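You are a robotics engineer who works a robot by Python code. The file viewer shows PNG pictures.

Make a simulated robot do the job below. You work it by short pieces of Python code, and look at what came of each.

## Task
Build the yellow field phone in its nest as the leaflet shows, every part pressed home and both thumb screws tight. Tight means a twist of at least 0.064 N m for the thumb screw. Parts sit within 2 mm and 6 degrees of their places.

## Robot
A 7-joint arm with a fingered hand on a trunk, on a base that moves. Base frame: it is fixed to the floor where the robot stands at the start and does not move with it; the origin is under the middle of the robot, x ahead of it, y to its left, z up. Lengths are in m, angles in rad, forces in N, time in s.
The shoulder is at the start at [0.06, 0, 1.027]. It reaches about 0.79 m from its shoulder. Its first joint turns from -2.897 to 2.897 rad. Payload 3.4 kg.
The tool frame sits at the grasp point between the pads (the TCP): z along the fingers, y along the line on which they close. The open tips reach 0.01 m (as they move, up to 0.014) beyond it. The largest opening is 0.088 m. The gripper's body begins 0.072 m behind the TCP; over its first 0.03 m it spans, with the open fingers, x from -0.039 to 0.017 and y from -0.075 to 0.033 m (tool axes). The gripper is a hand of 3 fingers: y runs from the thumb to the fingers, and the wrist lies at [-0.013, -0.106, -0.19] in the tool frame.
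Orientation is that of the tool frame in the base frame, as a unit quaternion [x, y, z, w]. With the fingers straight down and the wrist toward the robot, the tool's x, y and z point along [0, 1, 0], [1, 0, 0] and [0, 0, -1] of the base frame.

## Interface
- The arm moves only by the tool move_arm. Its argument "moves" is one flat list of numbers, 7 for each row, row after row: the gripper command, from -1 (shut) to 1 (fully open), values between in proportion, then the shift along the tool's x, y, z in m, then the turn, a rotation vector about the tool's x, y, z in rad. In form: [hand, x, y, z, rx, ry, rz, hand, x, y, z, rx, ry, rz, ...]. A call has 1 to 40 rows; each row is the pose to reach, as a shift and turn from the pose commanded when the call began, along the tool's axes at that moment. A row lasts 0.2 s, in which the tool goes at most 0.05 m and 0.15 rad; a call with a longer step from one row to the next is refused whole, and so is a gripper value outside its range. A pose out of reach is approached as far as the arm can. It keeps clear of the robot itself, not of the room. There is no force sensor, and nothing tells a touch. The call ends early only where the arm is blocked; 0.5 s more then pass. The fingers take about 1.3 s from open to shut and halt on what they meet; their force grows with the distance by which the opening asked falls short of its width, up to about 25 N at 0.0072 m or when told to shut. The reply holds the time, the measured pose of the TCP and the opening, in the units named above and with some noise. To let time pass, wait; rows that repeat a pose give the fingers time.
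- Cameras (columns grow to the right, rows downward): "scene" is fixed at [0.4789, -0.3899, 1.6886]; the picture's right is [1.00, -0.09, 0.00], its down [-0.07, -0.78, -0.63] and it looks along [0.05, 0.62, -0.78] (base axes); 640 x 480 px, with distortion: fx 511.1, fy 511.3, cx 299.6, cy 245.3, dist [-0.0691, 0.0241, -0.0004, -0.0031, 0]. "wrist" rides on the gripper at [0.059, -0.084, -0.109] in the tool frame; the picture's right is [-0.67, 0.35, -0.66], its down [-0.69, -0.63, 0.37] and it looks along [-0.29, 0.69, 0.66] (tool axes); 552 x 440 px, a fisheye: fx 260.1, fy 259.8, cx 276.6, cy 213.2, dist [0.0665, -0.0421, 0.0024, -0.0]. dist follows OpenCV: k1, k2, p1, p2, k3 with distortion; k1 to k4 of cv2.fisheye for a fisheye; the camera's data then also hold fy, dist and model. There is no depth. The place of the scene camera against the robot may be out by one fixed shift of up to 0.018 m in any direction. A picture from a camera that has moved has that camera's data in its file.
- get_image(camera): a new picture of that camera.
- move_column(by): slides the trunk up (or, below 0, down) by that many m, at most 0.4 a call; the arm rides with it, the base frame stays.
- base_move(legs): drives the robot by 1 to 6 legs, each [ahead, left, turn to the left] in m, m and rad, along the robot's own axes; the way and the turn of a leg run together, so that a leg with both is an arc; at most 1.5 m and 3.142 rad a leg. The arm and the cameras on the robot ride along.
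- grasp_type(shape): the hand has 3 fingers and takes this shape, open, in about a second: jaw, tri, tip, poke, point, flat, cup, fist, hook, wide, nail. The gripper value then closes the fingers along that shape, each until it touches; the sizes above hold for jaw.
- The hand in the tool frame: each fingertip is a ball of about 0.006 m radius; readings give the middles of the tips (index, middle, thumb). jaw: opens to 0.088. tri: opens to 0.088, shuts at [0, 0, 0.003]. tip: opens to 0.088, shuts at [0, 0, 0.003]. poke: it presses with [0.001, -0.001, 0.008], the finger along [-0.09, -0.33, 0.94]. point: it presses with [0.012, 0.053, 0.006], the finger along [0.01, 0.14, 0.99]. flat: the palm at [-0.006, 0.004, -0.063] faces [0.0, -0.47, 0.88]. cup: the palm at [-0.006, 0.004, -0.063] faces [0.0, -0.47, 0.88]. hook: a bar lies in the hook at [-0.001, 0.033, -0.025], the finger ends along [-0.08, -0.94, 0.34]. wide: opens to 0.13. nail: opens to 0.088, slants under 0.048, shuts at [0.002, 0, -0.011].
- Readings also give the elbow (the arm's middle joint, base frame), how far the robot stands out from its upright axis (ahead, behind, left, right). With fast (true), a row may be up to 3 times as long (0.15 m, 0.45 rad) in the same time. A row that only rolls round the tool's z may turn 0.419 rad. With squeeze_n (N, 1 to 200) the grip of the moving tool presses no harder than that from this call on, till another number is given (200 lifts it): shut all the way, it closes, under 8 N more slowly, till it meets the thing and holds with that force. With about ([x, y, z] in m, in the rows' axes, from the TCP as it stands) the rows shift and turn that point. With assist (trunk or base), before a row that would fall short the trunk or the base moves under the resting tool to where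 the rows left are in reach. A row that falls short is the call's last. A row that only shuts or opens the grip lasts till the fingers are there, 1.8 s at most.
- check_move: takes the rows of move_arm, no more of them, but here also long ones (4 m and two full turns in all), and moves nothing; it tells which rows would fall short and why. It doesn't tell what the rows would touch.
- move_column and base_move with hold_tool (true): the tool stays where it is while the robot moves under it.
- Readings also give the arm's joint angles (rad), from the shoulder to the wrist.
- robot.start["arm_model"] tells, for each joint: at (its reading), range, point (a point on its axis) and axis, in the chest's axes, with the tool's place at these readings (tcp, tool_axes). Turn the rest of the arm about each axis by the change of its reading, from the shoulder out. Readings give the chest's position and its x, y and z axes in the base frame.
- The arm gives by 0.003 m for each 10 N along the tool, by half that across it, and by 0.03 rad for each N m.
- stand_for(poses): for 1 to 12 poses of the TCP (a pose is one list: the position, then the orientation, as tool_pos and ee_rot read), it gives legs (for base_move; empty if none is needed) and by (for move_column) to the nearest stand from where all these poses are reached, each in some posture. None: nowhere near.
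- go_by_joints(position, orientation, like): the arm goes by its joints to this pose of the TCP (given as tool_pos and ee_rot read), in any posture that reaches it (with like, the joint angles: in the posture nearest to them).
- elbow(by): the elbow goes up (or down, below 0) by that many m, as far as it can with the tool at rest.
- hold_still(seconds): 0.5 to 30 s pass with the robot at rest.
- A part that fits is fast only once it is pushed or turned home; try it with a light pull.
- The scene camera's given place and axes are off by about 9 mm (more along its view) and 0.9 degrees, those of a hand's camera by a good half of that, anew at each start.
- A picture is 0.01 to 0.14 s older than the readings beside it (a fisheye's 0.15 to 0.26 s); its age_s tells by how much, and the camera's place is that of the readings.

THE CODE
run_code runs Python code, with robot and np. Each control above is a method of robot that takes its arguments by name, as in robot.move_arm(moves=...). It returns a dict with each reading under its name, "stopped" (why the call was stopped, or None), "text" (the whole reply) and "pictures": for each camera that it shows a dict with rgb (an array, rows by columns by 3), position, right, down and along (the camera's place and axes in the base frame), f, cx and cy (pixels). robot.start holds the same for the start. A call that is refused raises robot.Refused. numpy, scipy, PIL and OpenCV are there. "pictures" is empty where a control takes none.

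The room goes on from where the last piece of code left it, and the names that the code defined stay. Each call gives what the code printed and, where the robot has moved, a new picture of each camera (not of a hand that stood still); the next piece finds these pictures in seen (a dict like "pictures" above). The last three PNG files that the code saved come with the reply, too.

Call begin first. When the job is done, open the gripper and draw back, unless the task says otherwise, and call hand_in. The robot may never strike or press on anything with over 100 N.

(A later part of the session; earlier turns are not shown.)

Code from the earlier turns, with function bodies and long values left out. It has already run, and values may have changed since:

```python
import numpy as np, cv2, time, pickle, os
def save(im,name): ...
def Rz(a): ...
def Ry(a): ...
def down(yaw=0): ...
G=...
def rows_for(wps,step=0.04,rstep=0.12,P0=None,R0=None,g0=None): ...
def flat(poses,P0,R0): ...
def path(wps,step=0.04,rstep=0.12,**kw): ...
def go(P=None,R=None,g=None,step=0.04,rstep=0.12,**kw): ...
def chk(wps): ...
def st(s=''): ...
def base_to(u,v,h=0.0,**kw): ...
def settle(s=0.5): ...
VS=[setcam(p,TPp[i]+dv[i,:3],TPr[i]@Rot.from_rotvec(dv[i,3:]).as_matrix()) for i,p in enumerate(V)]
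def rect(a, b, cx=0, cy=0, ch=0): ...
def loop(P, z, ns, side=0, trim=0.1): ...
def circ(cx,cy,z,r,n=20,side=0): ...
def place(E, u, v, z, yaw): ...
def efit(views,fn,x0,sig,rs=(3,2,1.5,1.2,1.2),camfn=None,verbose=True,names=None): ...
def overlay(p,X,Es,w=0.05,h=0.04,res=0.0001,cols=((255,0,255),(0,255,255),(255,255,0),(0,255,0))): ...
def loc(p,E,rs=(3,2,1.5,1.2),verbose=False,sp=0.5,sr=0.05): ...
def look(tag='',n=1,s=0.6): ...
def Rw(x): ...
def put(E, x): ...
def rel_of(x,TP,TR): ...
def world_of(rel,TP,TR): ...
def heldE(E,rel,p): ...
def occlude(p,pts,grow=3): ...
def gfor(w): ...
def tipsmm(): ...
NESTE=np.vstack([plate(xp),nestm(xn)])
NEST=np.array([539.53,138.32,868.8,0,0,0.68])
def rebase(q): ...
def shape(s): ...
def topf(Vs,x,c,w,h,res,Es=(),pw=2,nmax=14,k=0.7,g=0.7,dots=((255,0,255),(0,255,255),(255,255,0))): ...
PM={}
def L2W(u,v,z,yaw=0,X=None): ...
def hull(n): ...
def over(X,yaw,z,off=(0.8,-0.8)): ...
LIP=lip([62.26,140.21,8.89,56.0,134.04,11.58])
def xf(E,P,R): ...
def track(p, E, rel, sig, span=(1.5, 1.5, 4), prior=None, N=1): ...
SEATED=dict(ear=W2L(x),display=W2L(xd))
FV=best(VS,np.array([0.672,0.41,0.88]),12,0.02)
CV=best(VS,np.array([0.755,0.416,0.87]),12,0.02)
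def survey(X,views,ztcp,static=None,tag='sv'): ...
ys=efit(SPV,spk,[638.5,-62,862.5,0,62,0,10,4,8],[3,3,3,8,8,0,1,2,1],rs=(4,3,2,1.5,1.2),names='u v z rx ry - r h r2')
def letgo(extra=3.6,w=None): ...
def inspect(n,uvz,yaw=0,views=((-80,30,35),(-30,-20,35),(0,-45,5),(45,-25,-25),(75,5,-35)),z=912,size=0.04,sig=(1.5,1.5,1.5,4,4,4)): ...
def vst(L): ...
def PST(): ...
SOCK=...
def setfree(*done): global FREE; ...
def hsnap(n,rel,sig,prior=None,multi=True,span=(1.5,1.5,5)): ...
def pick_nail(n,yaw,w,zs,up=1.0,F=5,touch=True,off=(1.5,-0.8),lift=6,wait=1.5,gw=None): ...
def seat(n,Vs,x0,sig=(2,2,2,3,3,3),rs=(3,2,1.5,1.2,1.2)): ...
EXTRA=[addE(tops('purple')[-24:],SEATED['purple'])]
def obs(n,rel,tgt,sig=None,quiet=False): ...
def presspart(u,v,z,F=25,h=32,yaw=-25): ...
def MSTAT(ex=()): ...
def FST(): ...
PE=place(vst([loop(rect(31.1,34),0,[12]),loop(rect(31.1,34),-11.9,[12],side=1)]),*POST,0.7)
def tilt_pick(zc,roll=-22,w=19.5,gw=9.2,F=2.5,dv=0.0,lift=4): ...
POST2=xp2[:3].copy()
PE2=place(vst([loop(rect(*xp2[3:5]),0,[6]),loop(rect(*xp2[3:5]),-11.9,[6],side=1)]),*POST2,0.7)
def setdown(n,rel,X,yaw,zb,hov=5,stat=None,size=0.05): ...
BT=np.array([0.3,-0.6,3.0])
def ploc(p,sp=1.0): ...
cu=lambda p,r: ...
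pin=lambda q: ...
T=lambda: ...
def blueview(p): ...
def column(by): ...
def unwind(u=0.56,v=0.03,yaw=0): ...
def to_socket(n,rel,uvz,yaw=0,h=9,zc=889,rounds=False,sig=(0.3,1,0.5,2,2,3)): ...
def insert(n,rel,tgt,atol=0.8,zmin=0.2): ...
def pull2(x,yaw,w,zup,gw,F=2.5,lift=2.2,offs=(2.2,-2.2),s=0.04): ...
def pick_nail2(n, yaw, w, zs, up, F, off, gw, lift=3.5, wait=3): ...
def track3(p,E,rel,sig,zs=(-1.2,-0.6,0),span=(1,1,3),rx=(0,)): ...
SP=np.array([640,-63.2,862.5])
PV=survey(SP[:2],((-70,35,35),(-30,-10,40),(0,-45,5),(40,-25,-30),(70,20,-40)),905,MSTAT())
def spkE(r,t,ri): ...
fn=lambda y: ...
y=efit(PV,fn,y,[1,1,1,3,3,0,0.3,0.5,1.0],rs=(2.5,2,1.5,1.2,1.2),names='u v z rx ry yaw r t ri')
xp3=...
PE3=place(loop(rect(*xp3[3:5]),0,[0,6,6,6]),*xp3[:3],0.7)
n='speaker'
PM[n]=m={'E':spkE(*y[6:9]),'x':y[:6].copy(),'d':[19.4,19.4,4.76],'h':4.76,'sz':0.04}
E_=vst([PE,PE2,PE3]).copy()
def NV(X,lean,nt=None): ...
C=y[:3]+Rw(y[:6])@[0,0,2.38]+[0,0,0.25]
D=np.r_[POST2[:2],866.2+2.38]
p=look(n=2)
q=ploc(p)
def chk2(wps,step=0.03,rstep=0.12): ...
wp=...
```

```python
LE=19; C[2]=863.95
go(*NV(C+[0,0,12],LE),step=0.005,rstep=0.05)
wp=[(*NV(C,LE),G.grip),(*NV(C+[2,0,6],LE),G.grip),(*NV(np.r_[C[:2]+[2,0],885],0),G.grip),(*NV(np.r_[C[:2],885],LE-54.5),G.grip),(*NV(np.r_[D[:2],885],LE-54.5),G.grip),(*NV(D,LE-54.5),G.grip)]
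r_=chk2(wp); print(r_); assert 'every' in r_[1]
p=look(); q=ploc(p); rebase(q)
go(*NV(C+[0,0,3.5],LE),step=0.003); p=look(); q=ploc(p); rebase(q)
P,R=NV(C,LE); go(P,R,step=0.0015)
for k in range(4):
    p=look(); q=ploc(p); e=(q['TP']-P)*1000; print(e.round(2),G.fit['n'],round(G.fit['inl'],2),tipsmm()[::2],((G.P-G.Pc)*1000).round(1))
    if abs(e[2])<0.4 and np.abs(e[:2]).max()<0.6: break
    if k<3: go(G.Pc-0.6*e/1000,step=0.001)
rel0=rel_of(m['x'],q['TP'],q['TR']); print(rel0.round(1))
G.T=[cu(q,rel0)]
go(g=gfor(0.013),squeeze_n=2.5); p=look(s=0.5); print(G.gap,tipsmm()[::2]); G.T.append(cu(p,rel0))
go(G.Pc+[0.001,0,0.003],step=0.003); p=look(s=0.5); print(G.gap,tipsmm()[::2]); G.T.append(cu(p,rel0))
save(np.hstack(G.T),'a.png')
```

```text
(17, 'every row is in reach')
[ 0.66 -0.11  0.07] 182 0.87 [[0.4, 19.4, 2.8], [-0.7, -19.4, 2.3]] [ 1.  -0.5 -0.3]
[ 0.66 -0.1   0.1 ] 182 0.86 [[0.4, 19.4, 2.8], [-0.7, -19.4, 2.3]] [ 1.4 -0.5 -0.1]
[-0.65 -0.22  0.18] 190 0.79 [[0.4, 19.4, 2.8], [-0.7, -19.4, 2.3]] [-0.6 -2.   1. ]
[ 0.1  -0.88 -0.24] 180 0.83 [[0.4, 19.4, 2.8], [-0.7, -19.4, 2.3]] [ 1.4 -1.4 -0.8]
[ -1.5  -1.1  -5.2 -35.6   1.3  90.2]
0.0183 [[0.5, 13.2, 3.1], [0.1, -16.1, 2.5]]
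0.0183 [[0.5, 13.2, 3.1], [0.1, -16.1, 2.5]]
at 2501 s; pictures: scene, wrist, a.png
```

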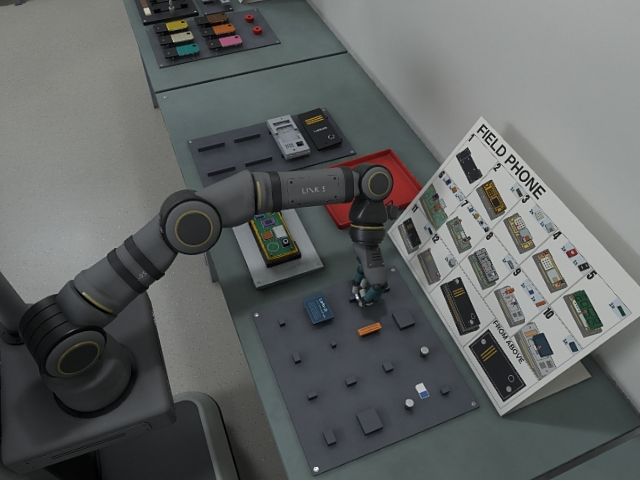

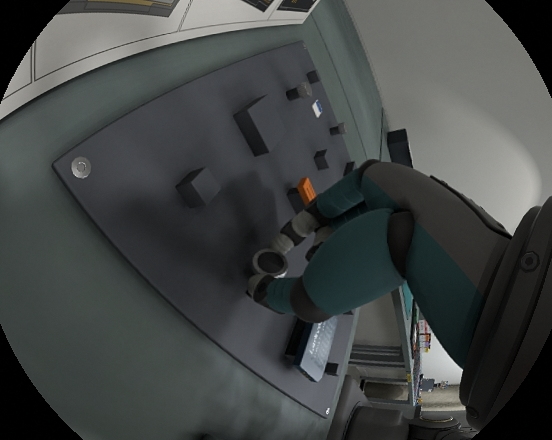

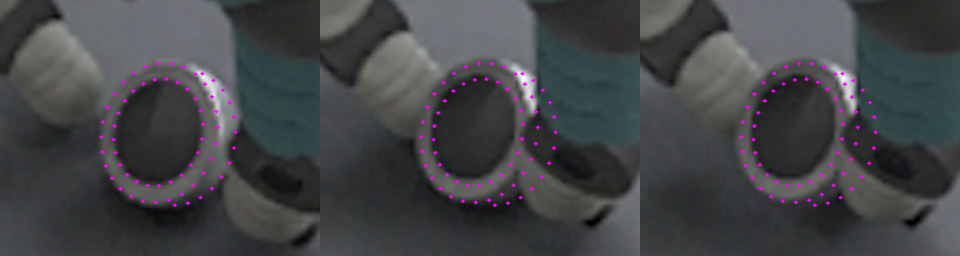

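```python
wp=[(*NV(C+[3,0,10],LE-5),G.grip),(*NV(np.r_[C[:2]+[2,0],882],0),G.grip),(*NV(np.r_[C[0],C[1]-30,883],LE-54.5),G.grip),(*NV(np.r_[D[:2],883],LE-54.5),G.grip),(*NV(D+[0,0,6],LE-54.5),G.grip)]
path(wp,step=0.018,rstep=0.1); print(G.gap)
p=look(); rel=track(p,m['E'],rel0,(0.6,0.6,0.6,4,4,0),span=(0.8,0.8,0.01)); print(rel.round(1),G.fit['n'],G.fit['inl'])
q=loc(occlude(p,heldE(hull(n),rel,p)[:,:3]),MSTAT((n,)),rs=(4,3,2,1.5,1.2),sp=0.8); w=world_of(rel,q['TP'],q['TR']); print(w.round(1),G.fit['inl'])
save(overlay(q,D/1000,[heldE(m['E'],rel,q),MSTAT((n,))],0.05,0.05,0.05/440),'a.png')
```

```text
0.0167
[ -0.8  -0.8  -5.2 -35.6   2.7  90.1] 38 0.7894736842105263
[ 633.6 -208.8  872.2    2.1    0.2    1. ] 1.0
at 2506 s; pictures: scene, wrist, a.png
```

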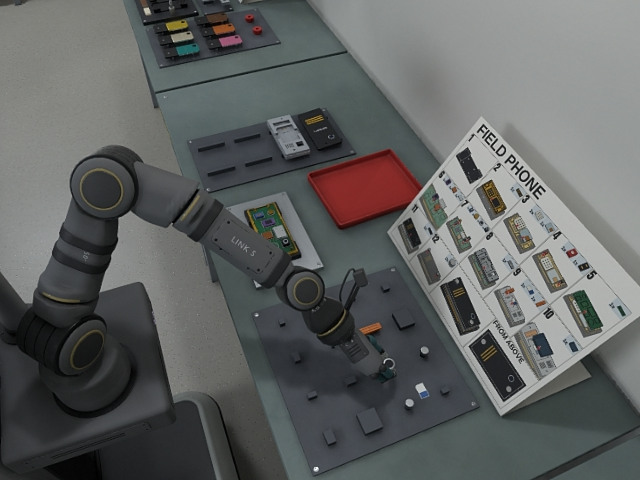

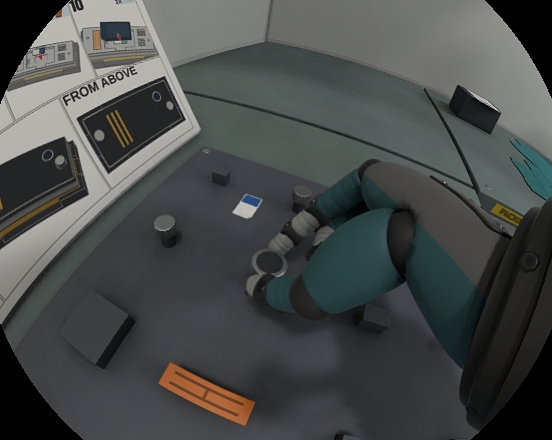

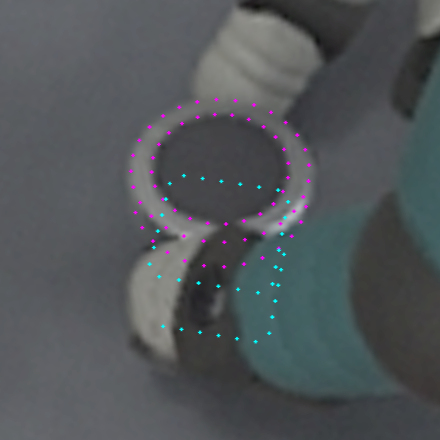

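```python
rebase(q); go(G.Pc+np.r_[POST2[:2]-w[:2],867.8-w[2]]/1000,step=0.003)
p=look(); q=loc(occlude(p,heldE(hull(n),rel,p)[:,:3]),MSTAT((n,)),sp=0.8); w=world_of(rel,q['TP'],q['TR']); print(w.round(1))
go(G.Pc+np.r_[0.5*(POST2[:2]-w[:2]),866.3-w[2]]/1000,step=0.0015); settle(0.5)
go(g=gfor(0.026)); settle(0.6); go(G.Pc+[0,0,0.006],step=0.003); go(G.Pc+[0,0,0.03],step=0.01)
go(*over(POST2,-70,915)); shape('nail'); go(g=gfor(0.022))
m['x']=np.r_[POST2[:2],866.3,0,0,0]
PV=survey(m['x'][:2],((-70,20,35),(-30,-20,30),(0,-40,5),(30,-30,-20)),905,MSTAT((n,)))
x=efit(PV,lambda x:put(m['E'],x),m['x'],[2,2,1,3,3,0],rs=(4,3,2,1.5,1.2),names='u v z rx ry yaw')
save(np.hstack([overlay(q,POST2/1000,[put(m['E'],x)],0.04,0.04,0.04/260) for q in PV]),'a.png')
```

```text
[ 633.2 -207.3  868.6    2.1    0.2    0.9]
u=633.35 v=-208.36 z=866.15 rx=-1.35 ry=-2.17 yaw=0.00 | n 250 med 0.24 inl 0.71 maxsd 0.70
at 2526 s; pictures: scene, wrist, a.png
```

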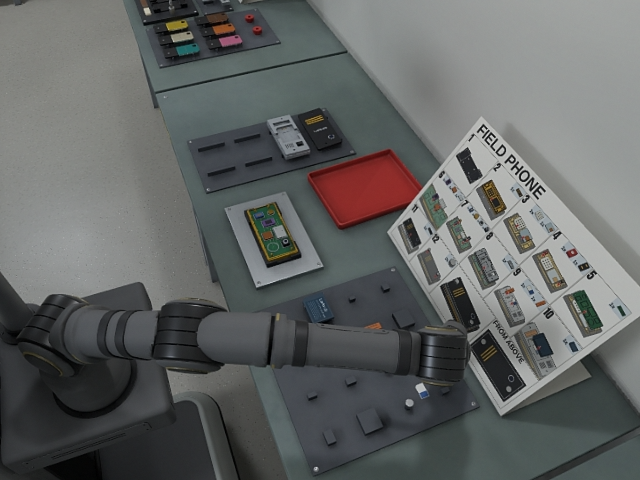

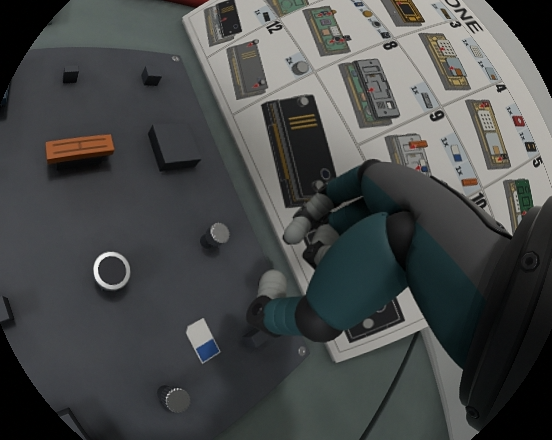

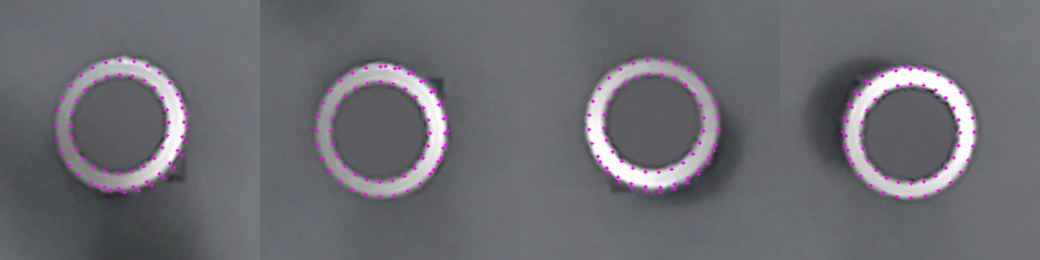

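```python
m['E']=spkE(9.85,4.7,7.45); m['x']=np.r_[x[:2]+[-0.1,0.1],866.2,0,0,0]; m['d']=[19.8,19.8,4.7]; m['sz']=0.036
go(*over(m['x'],-60,905))
rel=pick_nail(n,-60,21.5,865.7,up=2.2,F=2.5,off=(2.2,-1.8),gw=11.3,lift=3.5,wait=4); st()
```

```text
speaker=633.34 v=-207.97 z=866.20 rx=0.00 ry=0.00 yaw=-0.00 | n 50 med 0.18 inl 0.74 maxsd 0.70
TCP err [-0.1 -0.1 -0.2] rel0 [-1.8  2.3  1.5 -0.   0.1 60.2] [[2.0, 17.7, -11.1], [1.1, -17.8, -11.3]]
2536.7 0.0159 rel [-1.   3.2  1.5 -0.7  0.9 65.3] n31 i0.84
2538.2 0.015 rel [-1.3  3.7  0.9  0.5  2.7 68.2] n34 i0.82
2542.7 0.015 rel [-1.3  3.7  0.9  0.9  3.  66. ] n34 i0.82
 P [ 0.633  -0.2117  0.868 ] err mm [ 0.7 -1.1 -0.4] deg [-0.1  -0.13 -0.31] gap 0.015 q [-0.23  0.54 -0.58  1.66 -0.33  0.59  1.07]
at 2543 s; pictures: scene, wrist, a.png
```

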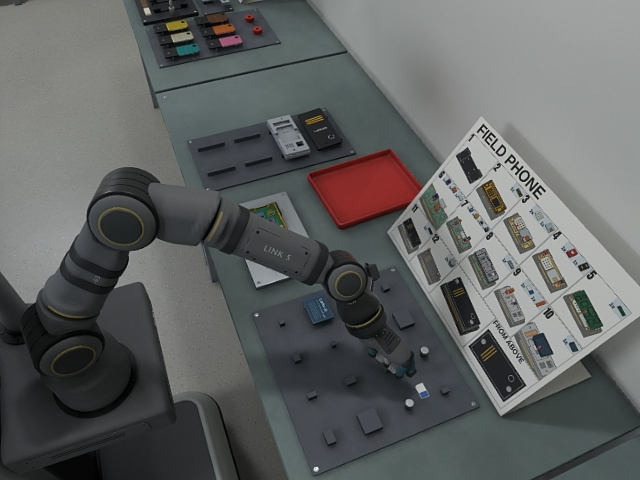

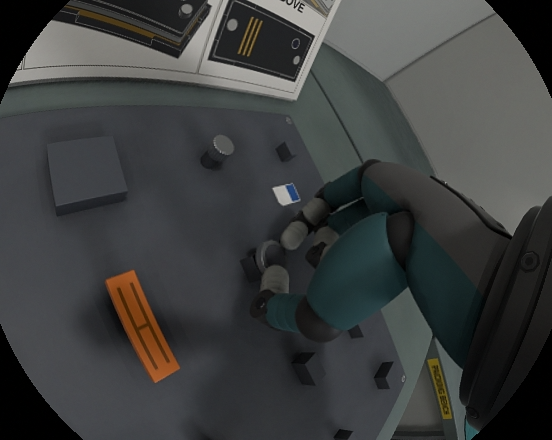

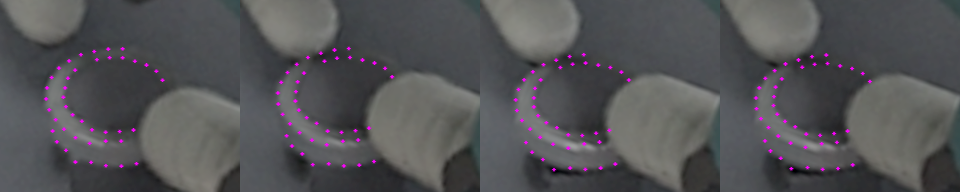

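```python
rel[5]=60.2; G.T=[]; P0=G.Pc.copy()
for k in range(2):
    path([(P0+[0.003,0,0],G.Rc,G.grip),(P0+[-0.003,0.002,0],G.Rc,G.grip),(P0+[0,-0.003,0.001],G.Rc,G.grip),(P0,G.Rc,G.grip)],step=0.006); settle(1.5)
    rel=hsnap(n,rel,(0.3,1,0.5,2,2,0.01),(rel[0],rel[2]),span=(0.5,0.5,0.01))
save(np.hstack([cv2.resize(t,None,fx=1.8,fy=1.8) for t in G.T]),'a.png')
```

```text
2546.2 0.015 rel [-1.3  3.7  0.9  1.   3.4 60.2] n34 i0.71
2549.6 0.015 rel [-1.3  3.7  0.8  1.1  3.6 60.2] n33 i0.73
at 2550 s; pictures: scene, wrist, a.png
```

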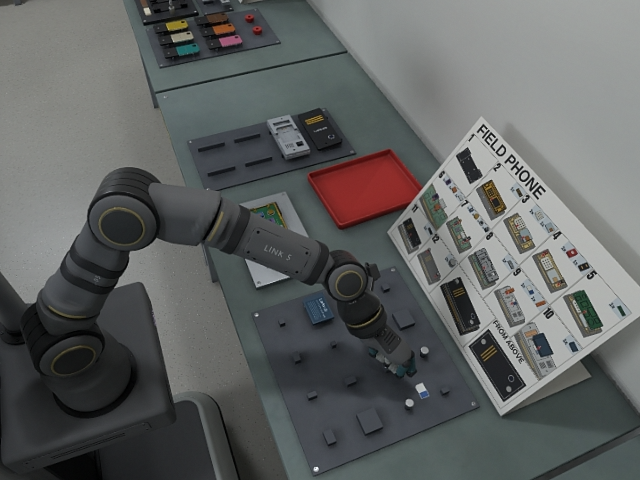

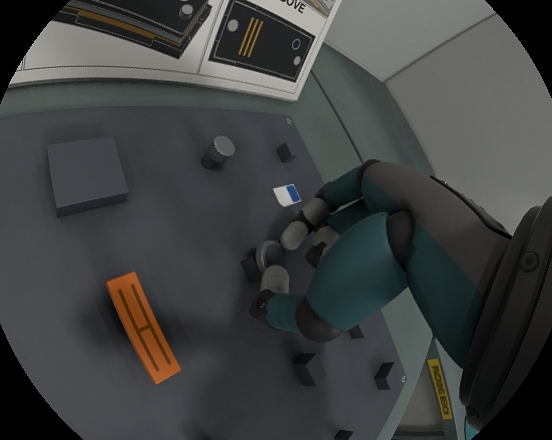

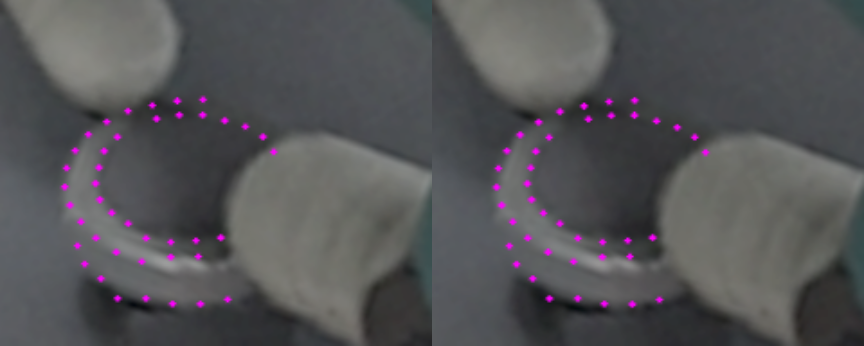

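```python
m['anchor']=(rel[0],rel[2]); uvz=(-12,-43,9.7)
r2,tgt=to_socket(n,rel,uvz,h=10,zc=890,rounds=True,sig=(0.3,1,0.5,2,2,0.01))
r3=track(G.q_,m['E'],r2,(0.3,1,0.5,2,2,0.01),(0.5,0.5,0.01),m['anchor']); print(r3.round(2),G.fit['n'],G.fit['inl']); st()
```

```text
2557.3 0.015 rel [-1.3  4.   0.9  1.1  3.7 60.2] n31 i0.65
phone [ 0.15 -0.55  0.    0.    0.    0.29] n 123 inl 0.67
loc i0.79 | off [ 0.71 -2.12 11.68  0.04  0.45 -0.46] lag 0.2 0.015
[-1.35  4.08  0.94  2.31  3.3  60.18] 43 0.6046511627906976
 P [0.5277 0.0898 0.8907] err mm [1.1 0.4 1.2] deg [0.02 0.08 0.04] gap 0.015 q [-1.06  0.31 -0.52  1.89 -0.62  1.12  1.91]
at 2559 s; pictures: scene, wrist, a.png
```

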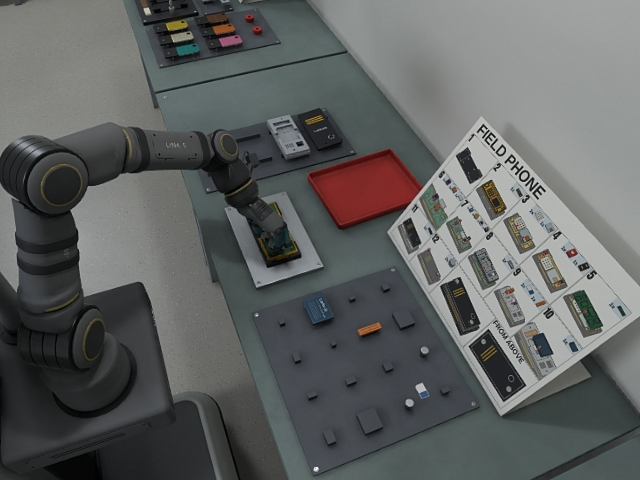

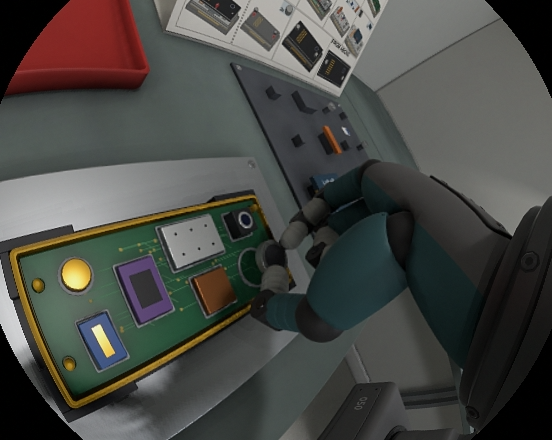

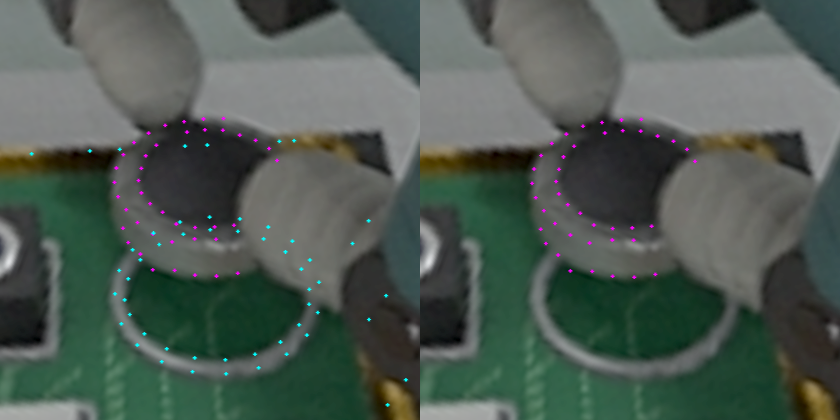

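```python
rel=(r2+r3)/2; rel=obs(n,rel,tgt); rel=insert(n,rel,tgt,atol=3)
```

```text
loc i0.80 | off [ 0.99 -1.94 11.72  0.2  -0.12 -0.47] lag -0.0 0.015
loc i0.78 | off [-0.14  0.58  6.13 -0.03 -0.59  0.02] lag 0.1 0.015
loc i0.77 | off [-0.11  1.06  3.49  0.15  0.16  0.02] lag 0.6 0.015
loc i0.72 | off [-0.23 -0.39  3.15  0.13  0.16  0.01] lag 0.2 0.015
loc i0.73 | off [-0.21 -0.38  3.15  0.13  0.16  0.01] lag 0.2 0.015
loc i0.77 | off [0.4  0.12 2.8  0.17 0.14 0.03] lag -0.1 0.015
loc i0.76 | off [0.4  0.11 2.81 0.17 0.14 0.04] lag -0.1 0.015
loc i0.78 | off [-0.29  0.02  2.5   0.15  0.17  0.04] lag 0.3 0.015
loc i0.74 | off [-0.08  0.43  1.94  0.15  0.13  0.02] lag 0.4 0.015
loc i0.76 | off [-0.15  0.04  0.53  0.15  0.17  0.02] lag -0.3 0.015
loc i0.75 | off [-0.16  0.04  0.52  0.15  0.17  0.01] lag 0.4 0.015
loc i0.77 | off [ 0.34  0.46 -0.27  0.18  0.15  0.03] lag 0.3 0.0151
at 2572 s; pictures: scene, wrist, a.png
```

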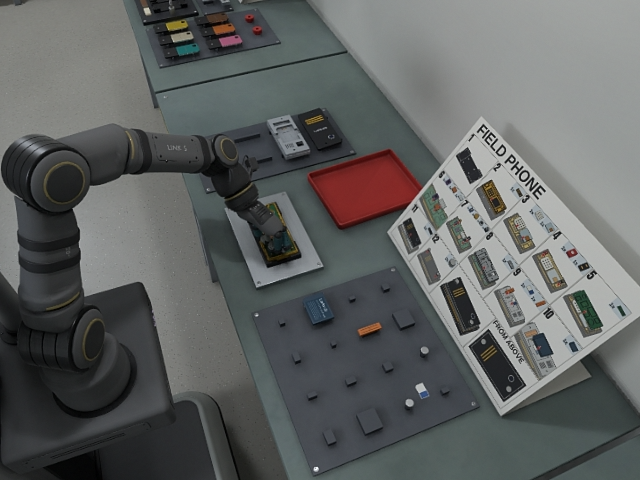

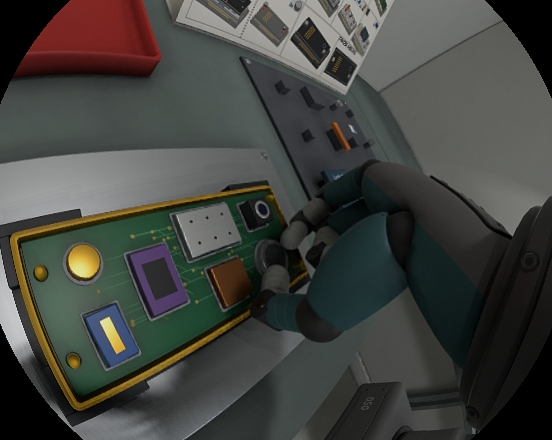

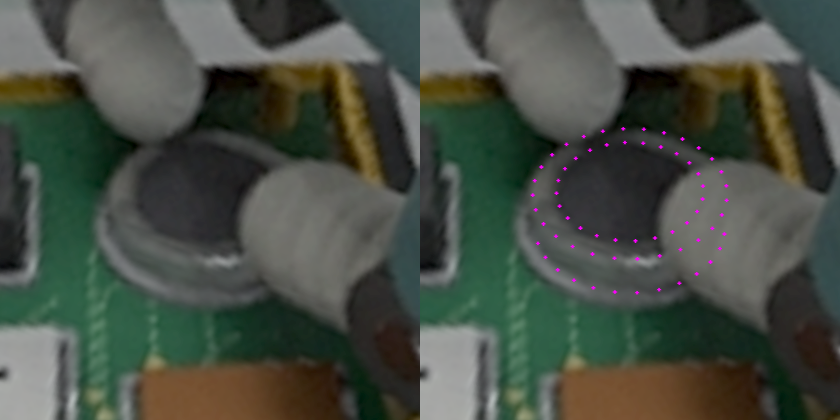

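```python
letgo(); setfree('speaker'); x=inspect(n,uvz,sig=(1.5,1.5,1.5,4,4,0),size=0.036,z=915); st()
```

```text
Traceback (most recent call last):
  File "code181", line 1, in <module>
    letgo(); setfree('speaker'); x=inspect(n,uvz,sig=(1.5,1.5,1.5,4,4,0),size=0.036,z=915); st()
             ~~~~~~~^^^^^^^^^^^
  File "code109", line 4, in setfree
    FREE=[k for k in FREE if k not in done]; G.PH=vst([LIP[::3],rims(FREE,*RW)]+EXTRA)
                                                                ~~~~^^^^^^^^^^
  File "code103", line 10, in rims
    return np.vstack(E)
           ~~~~~~~~~^^^
ValueError: need at least one array to concatenate
at 2575 s; pictures: scene, wrist
```

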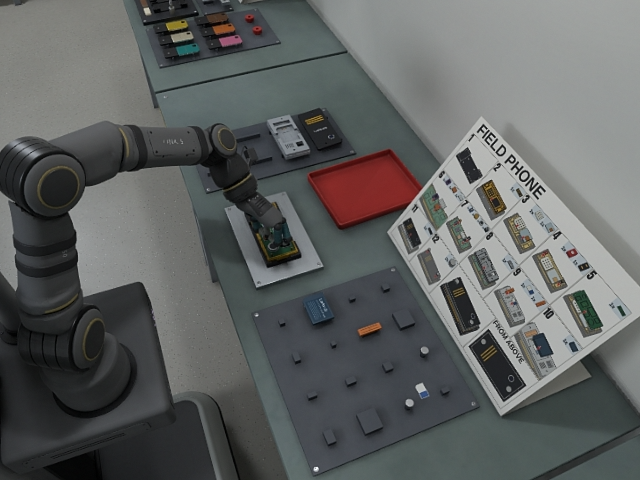

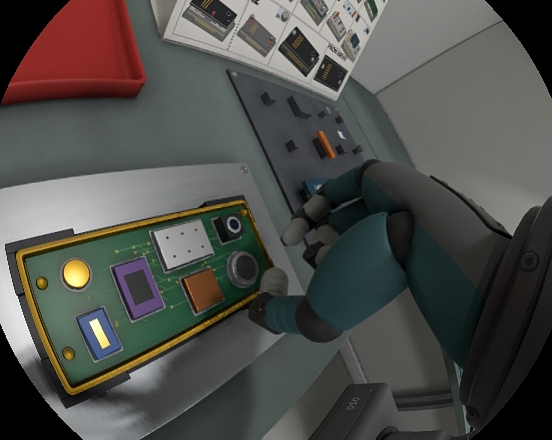

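```python
EXTRA=EXTRA+[xf(loop(rect(11.8,3.95),5.1,[5,2,5,2]),np.array([-11.8,45.1,9.6]),Rz(1.0)),circ(14.4,-44.1,18.6,4.95,12)]
G.PH=vst([LIP[::2]]+EXTRA)
x=inspect(n,uvz,sig=(1.5,1.5,1.5,4,4,0),size=0.036,z=915); st()
```

```text
phone [0.2  0.28 0.   0.   0.   0.18] 0.69
speaker in phone [-11.92 -43.18   9.4   -0.79   4.04   0.  ] n200 i0.73
 P [0.6111 0.1271 0.915 ] err mm [-1.3  1.7 -0. ] deg [-0.06 -0.22  0.1 ] gap 0.0194 q [-0.36  0.5  -0.34  1.48  0.88  1.11 -1.61]
at 2587 s; pictures: scene, wrist, a.png
```

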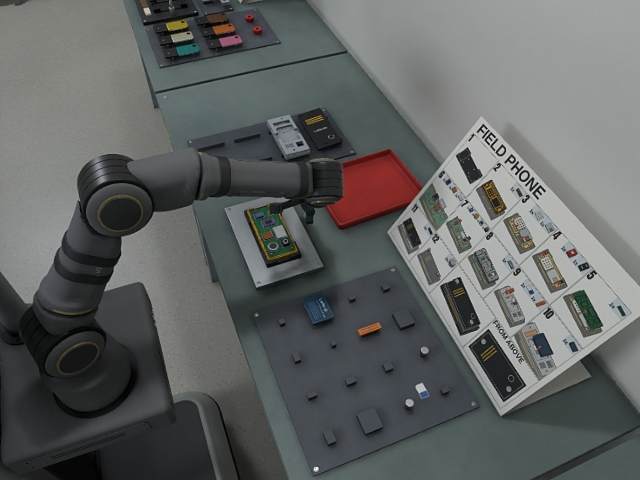

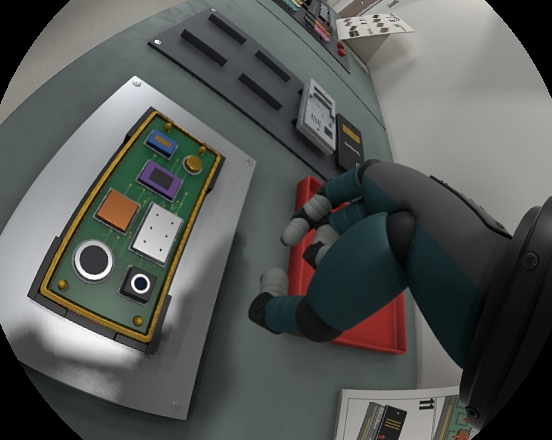

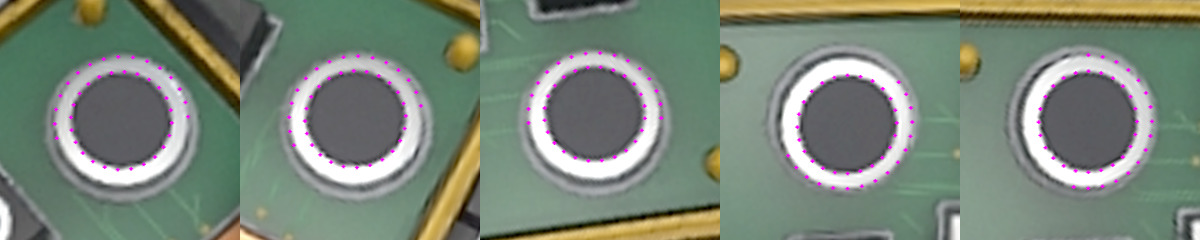

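```python
go(G.Pc+[0,0,0.01]); o=presspart(-11.8,-43.1,14.4); st()
go(G.Pc+[0,0,0.005],down(-50)); xb=L2W(-11.9,-43.1,9.7); pull2(xb,-60,21.5,2.8,11.3,offs=(2.2,-1.8),s=0.05); st()
```

```text
press (sink mm, N): [(-0.8, 5), (-1.3, 13), (-1.8, 23)] [1.6, 0.2, 3.1]
 P [0.527  0.0934 0.9236] err mm [ 0.6 -0.8  0.5] deg [ 0.   -0.22  0.02] gap 0.0 q [-0.96 -0.02 -0.23  2.38 -1.56  0.96  2.34]
gap 0.016 0.0119 hand up 1.65
 P [0.528  0.093  0.9008] err mm [ 0.5  0.3 -0.4] deg [-0.   -0.    0.35] gap 0.0181 q [-0.93  0.25 -0.39  1.88 -0.62  1.13  1.89]
at 2622 s; pictures: scene, wrist, a.png
```

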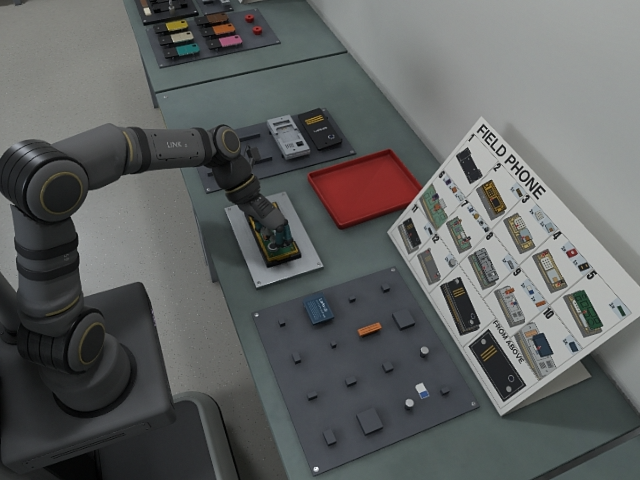

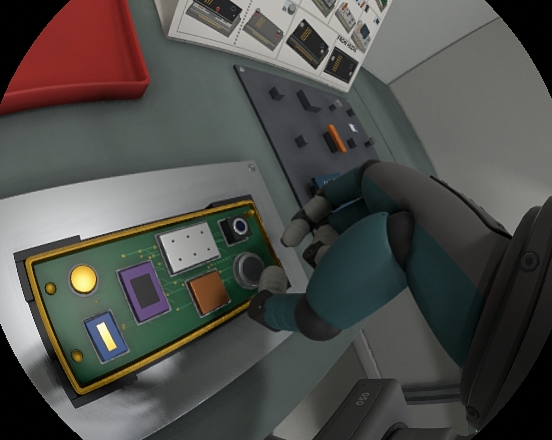

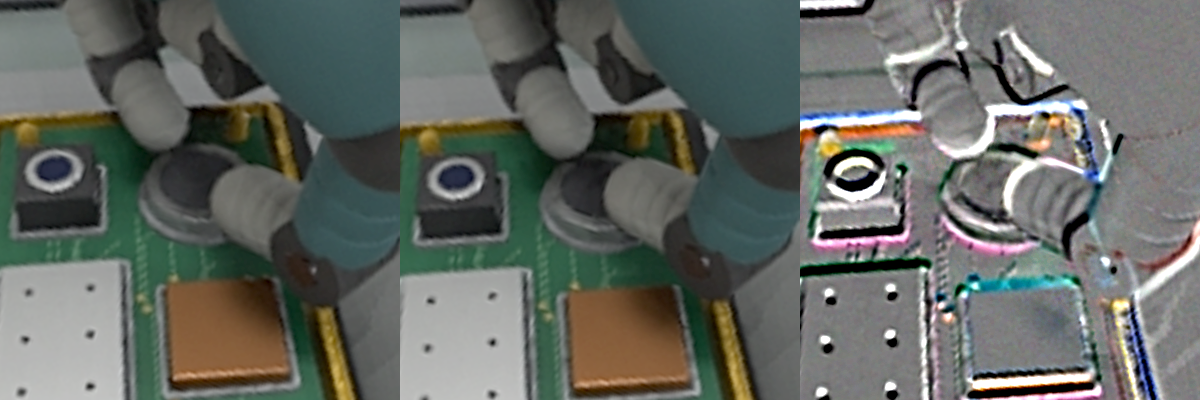

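```python
pull2(xb,-60,21.5,2.1,11.3,offs=(2.2,-1.8),s=0.05,lift=1.8,F=3); st()
```

```text
gap 0.016 0.0153 hand up 0.33
 P [0.5273 0.0929 0.9009] err mm [-0.2  0.2  0.4] deg [-0.14  0.21 -0.16] gap 0.0191 q [-0.93  0.25 -0.39  1.88 -0.62  1.13  1.9 ]
at 2634 s; pictures: scene, wrist, a.png
```

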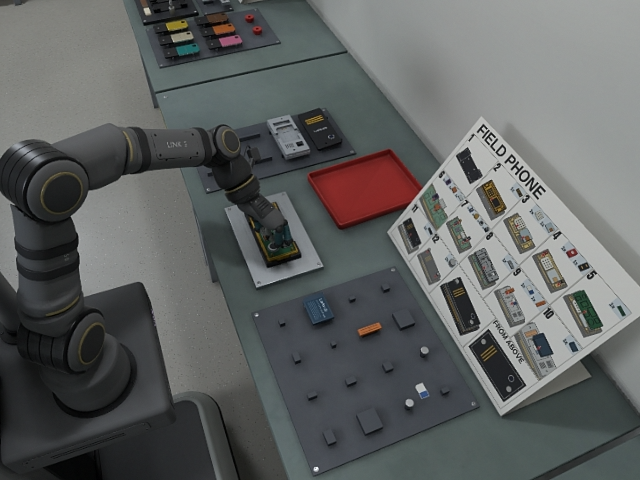

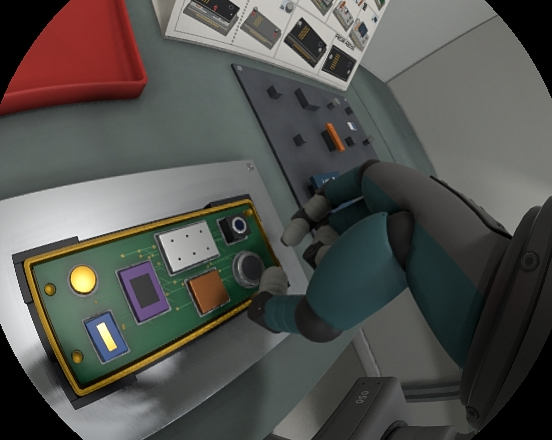

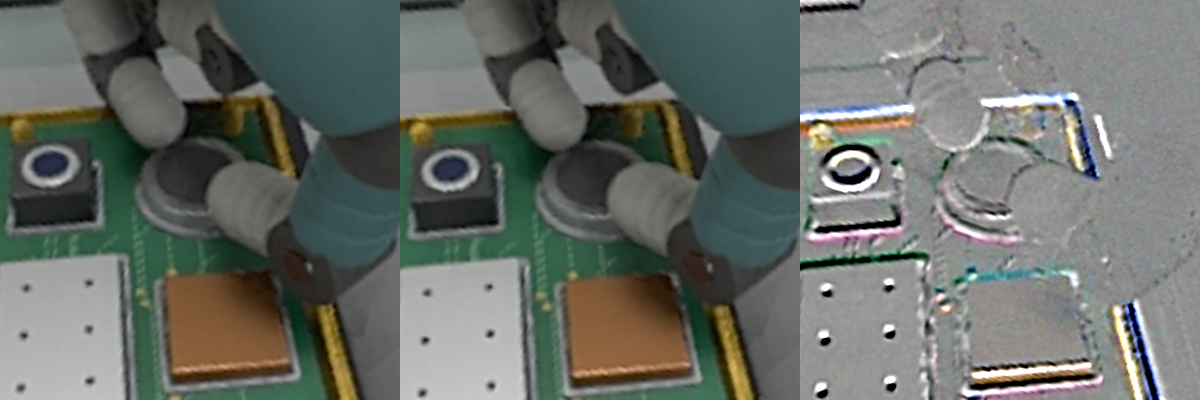

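```python
def pull3(x,yaw,w,zup,gw,F=2.5,lift=1.8,offs=(2.2,-2.2),s=0.04,stat=None):
    stat=PST() if stat is None else stat
    shape('nail'); go(*over(x,yaw,x[2]+30,offs),g=gfor(w/1000)); go(*over(x,yaw,x[2]+10,offs),step=0.008); p=look(); rebase(loc(p,stat))
    go(*over(x,yaw,x[2]-3.9+zup+2,offs),step=0.003); p=look(); rebase(loc(p,stat)); go(*over(x,yaw,x[2]-3.9+zup,offs),step=0.002)
    go(g=gfor(gw/1000),squeeze_n=F); p0=look(n=2); g0=G.gap; P0=G.Pc.copy(); ps=[]
    for k in range(6):
        go(G.Pc+[0,0,0.0009],step=0.001); p1=look(); up=(p1['TP']-p0['TP'])[2]*1000; print('gap',g0,G.gap,'hand up %.2f'%up); ps.append(p1)
        if up>lift: break
    go(P0,step=0.001); letgo()
    X=x[:3]/1000; out=[overlay(p0,X,[],s*1.5,s*1.5,s*1.5/300)]
    for p1 in ps[-3:]:
        p1=dict(p1)
        for k in ('position','right','down','along'): p1[k]=p0[k]
        out.append(overlay(p1,X,[],s*1.5,s*1.5,s*1.5/300))
    D=[np.clip(128+3*(o.astype(float)-out[0]),0,255) for o in out]
    save(np.vstack([np.hstack(out),np.hstack(D)]),'a.png')
pull3(xb,-60,21.5,2.3,11.3,offs=(2.2,-1.8),s=0.05,F=4); st()
```

```text
gap 0.0162 0.0156 hand up 0.48
gap 0.0162 0.0155 hand up 1.35
gap 0.0162 0.0155 hand up 2.73
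 P [0.5277 0.0918 0.901 ] err mm [ 0.3 -0.9  0.1] deg [-0.03  0.23  0.2 ] gap 0.0198 q [-0.92  0.25 -0.38  1.88 -0.62  1.13  1.89]
at 2649 s; pictures: scene, wrist, a.png
```

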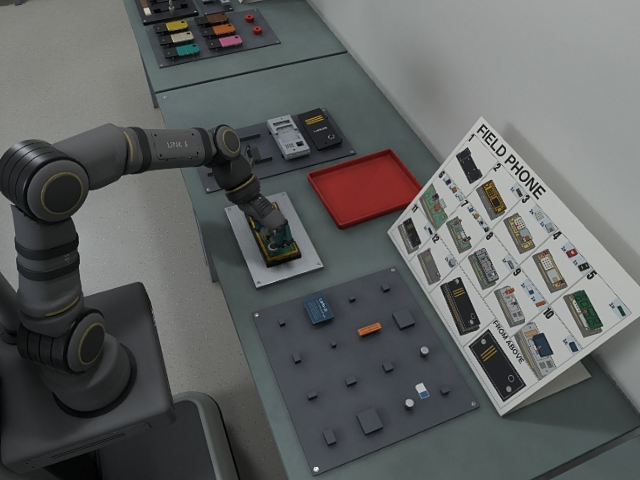

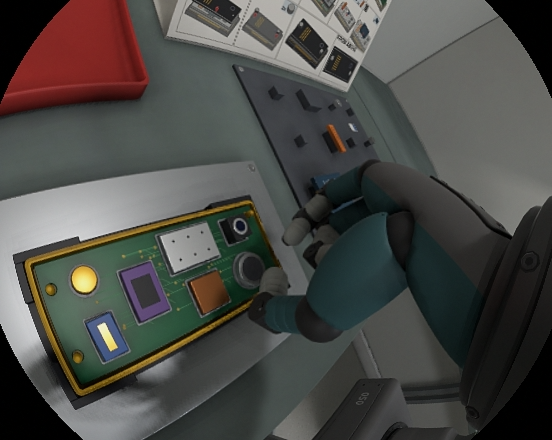

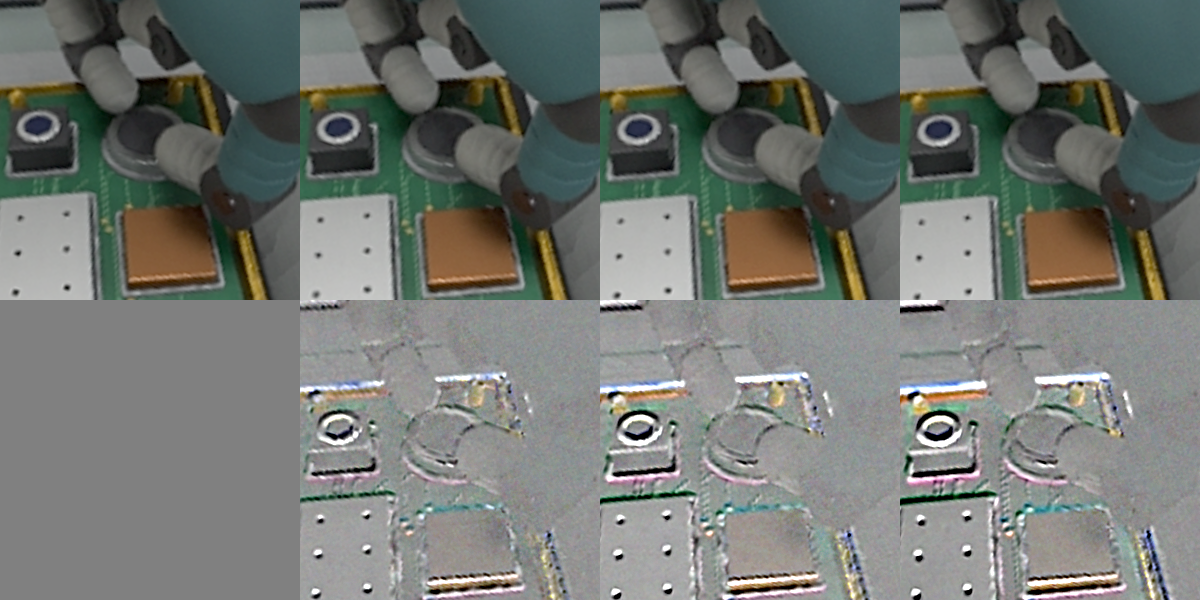

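```python
SEATED['speaker']=xb; go(G.Pc+[0,0,0.015])
PV=survey(G.XS[:2],((-80,30,45),(-80,-30,-10),(-30,-20,45),(0,-55,5),(0,-45,50),(45,-35,-35),(75,5,-55),(75,-20,10)),925,NESTE,'ph')
G.XS=efit(PV,lambda x:put(G.PH,x),G.XS,[1,1,0,0,0,1],verbose=False); print('phone',(G.XS-NEST).round(2),round(G.fit['inl'],2))
PV=[loc(p,PST()) for p in PV]
nom={'blue':(-12,45),'brass':(14,45),'camera':(14,-44),'speaker':(-12,-43)}
print({k:(np.round(v,1).tolist() if hasattr(v,'__len__') and len(v)<8 else '..') for k,v in SOCK.items()}, list(SEATED))
for k in ['purple','silver','copper','blue','brass','camera','speaker']:
    try:
        x0=L2W(*nom[k],9.7) if k in nom else np.array(SEATED[k],float)
        if np.abs(x0[:2]).max()<100: x0=L2W(*x0[:3],x0[5] if len(x0)>5 else 0)
        seat(k,PV,x0,sig=(1,1,1,2,2,0 if k in('brass','speaker') else 3),rs=(2,1.5,1.2))
    except Exception as e: print(k,repr(e))
save(topf(PV,G.XS,[0,0,12],160,80,0.14),'a.png'); BOARDV=PV
```

```text
phone [ 0.52 -0.58  0.    0.    0.   -0.05] 0.66
{'blue': [-12, 45, 20, 14], 'purple': [0, 20, 26, 18], 'silver': [13, -12, 22, 32], 'copper': [-13, -12, 20, 20], 'camera': [14, -44, 16, 16], 'brass': [14.0, 45.0, 6.9], 'speaker': [-12.0, -43.0, 10.9]} ['ear', 'display', 'keypad', 'mic', 'pcb', 'purple', 'copper', 'silver', 'blue', 'brass', 'camera', 'speaker']
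purple in phone [ 0.26 20.38  9.68  5.98  0.28  0.31] n339 i0.70
silver in phone [ 13.37 -12.22   9.93  -0.51   0.17   0.04] n515 i0.73
copper in phone [-12.67 -12.26   8.48  -1.53  -0.26  -0.75] n211 i0.78
blue in phone [-11.82  45.37   9.34   5.24   0.33   3.08] n295 i0.78
brass in phone [14.   44.81 10.8   0.03 -0.55  0.  ] n106 i0.69
camera in phone [ 14.95 -44.5    9.63  -1.65  -3.2   -0.21] n263 i0.78
speaker in phone [-11.64 -43.36   9.4    0.06   0.31   0.  ] n276 i0.76
at 2666 s; pictures: scene, wrist, a.png
```

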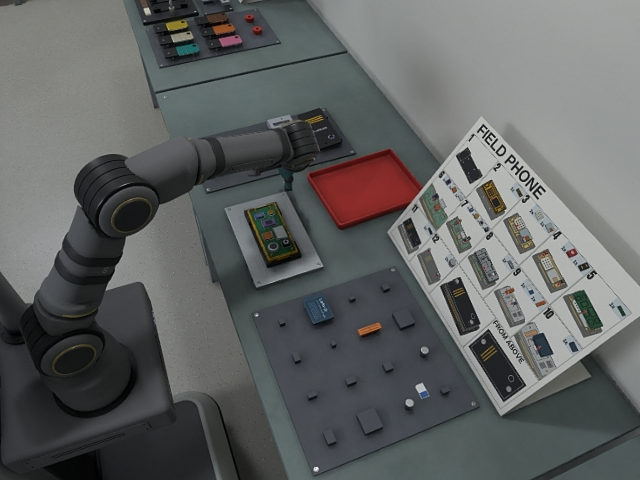

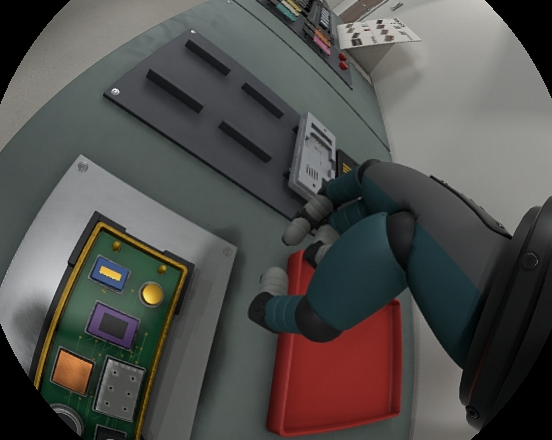

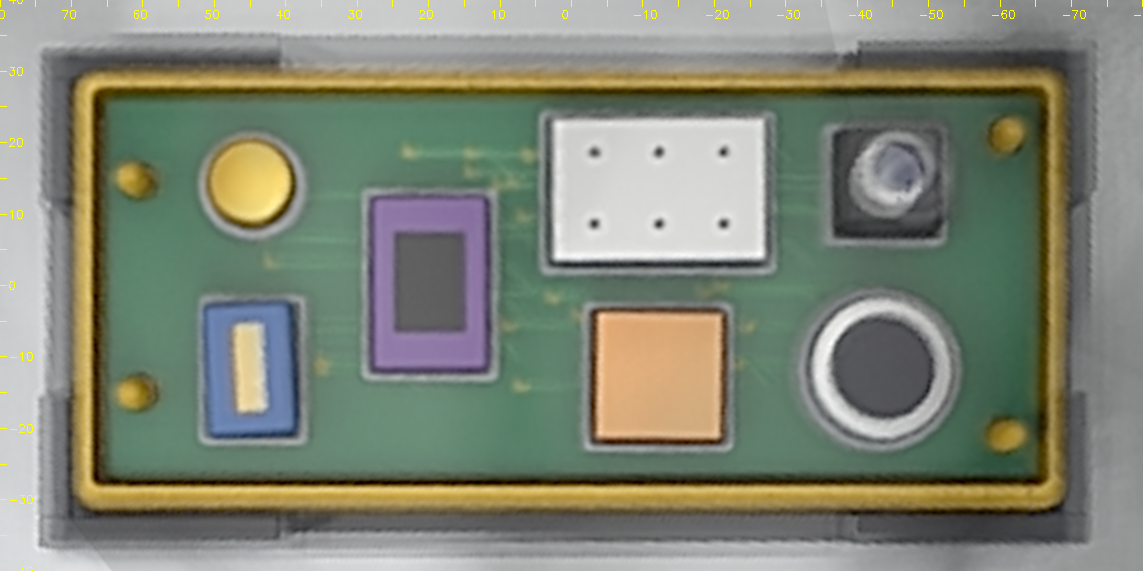

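```python
go([0.52,0.10,0.99],down(0)); base_to(0.09,0.27); st(); print(G.last['chest position'])
FX=np.array([671.56,409.71,880.4,0,0,0.7]); G.area='tray'
print(type(VS),len(VS),len(FV),len(CV))
save(topf(FV,np.zeros(6),[710,412,880.4],170,170,0.17),'a.png')
```

```text
base [ 0.094  0.271 -0.006]
 P [0.5255 0.3994 0.9907] err mm [0. 0. 0.] deg [0. 0. 0.] gap 0.0198 q [-0.33 -0.19  0.07  2.06 -0.35  0.69  0.6 ]
[0.0152, 0.2875, 0.9773]
<class 'list'> 70 12 12
at 2671 s; pictures: scene, wrist, a.png
```

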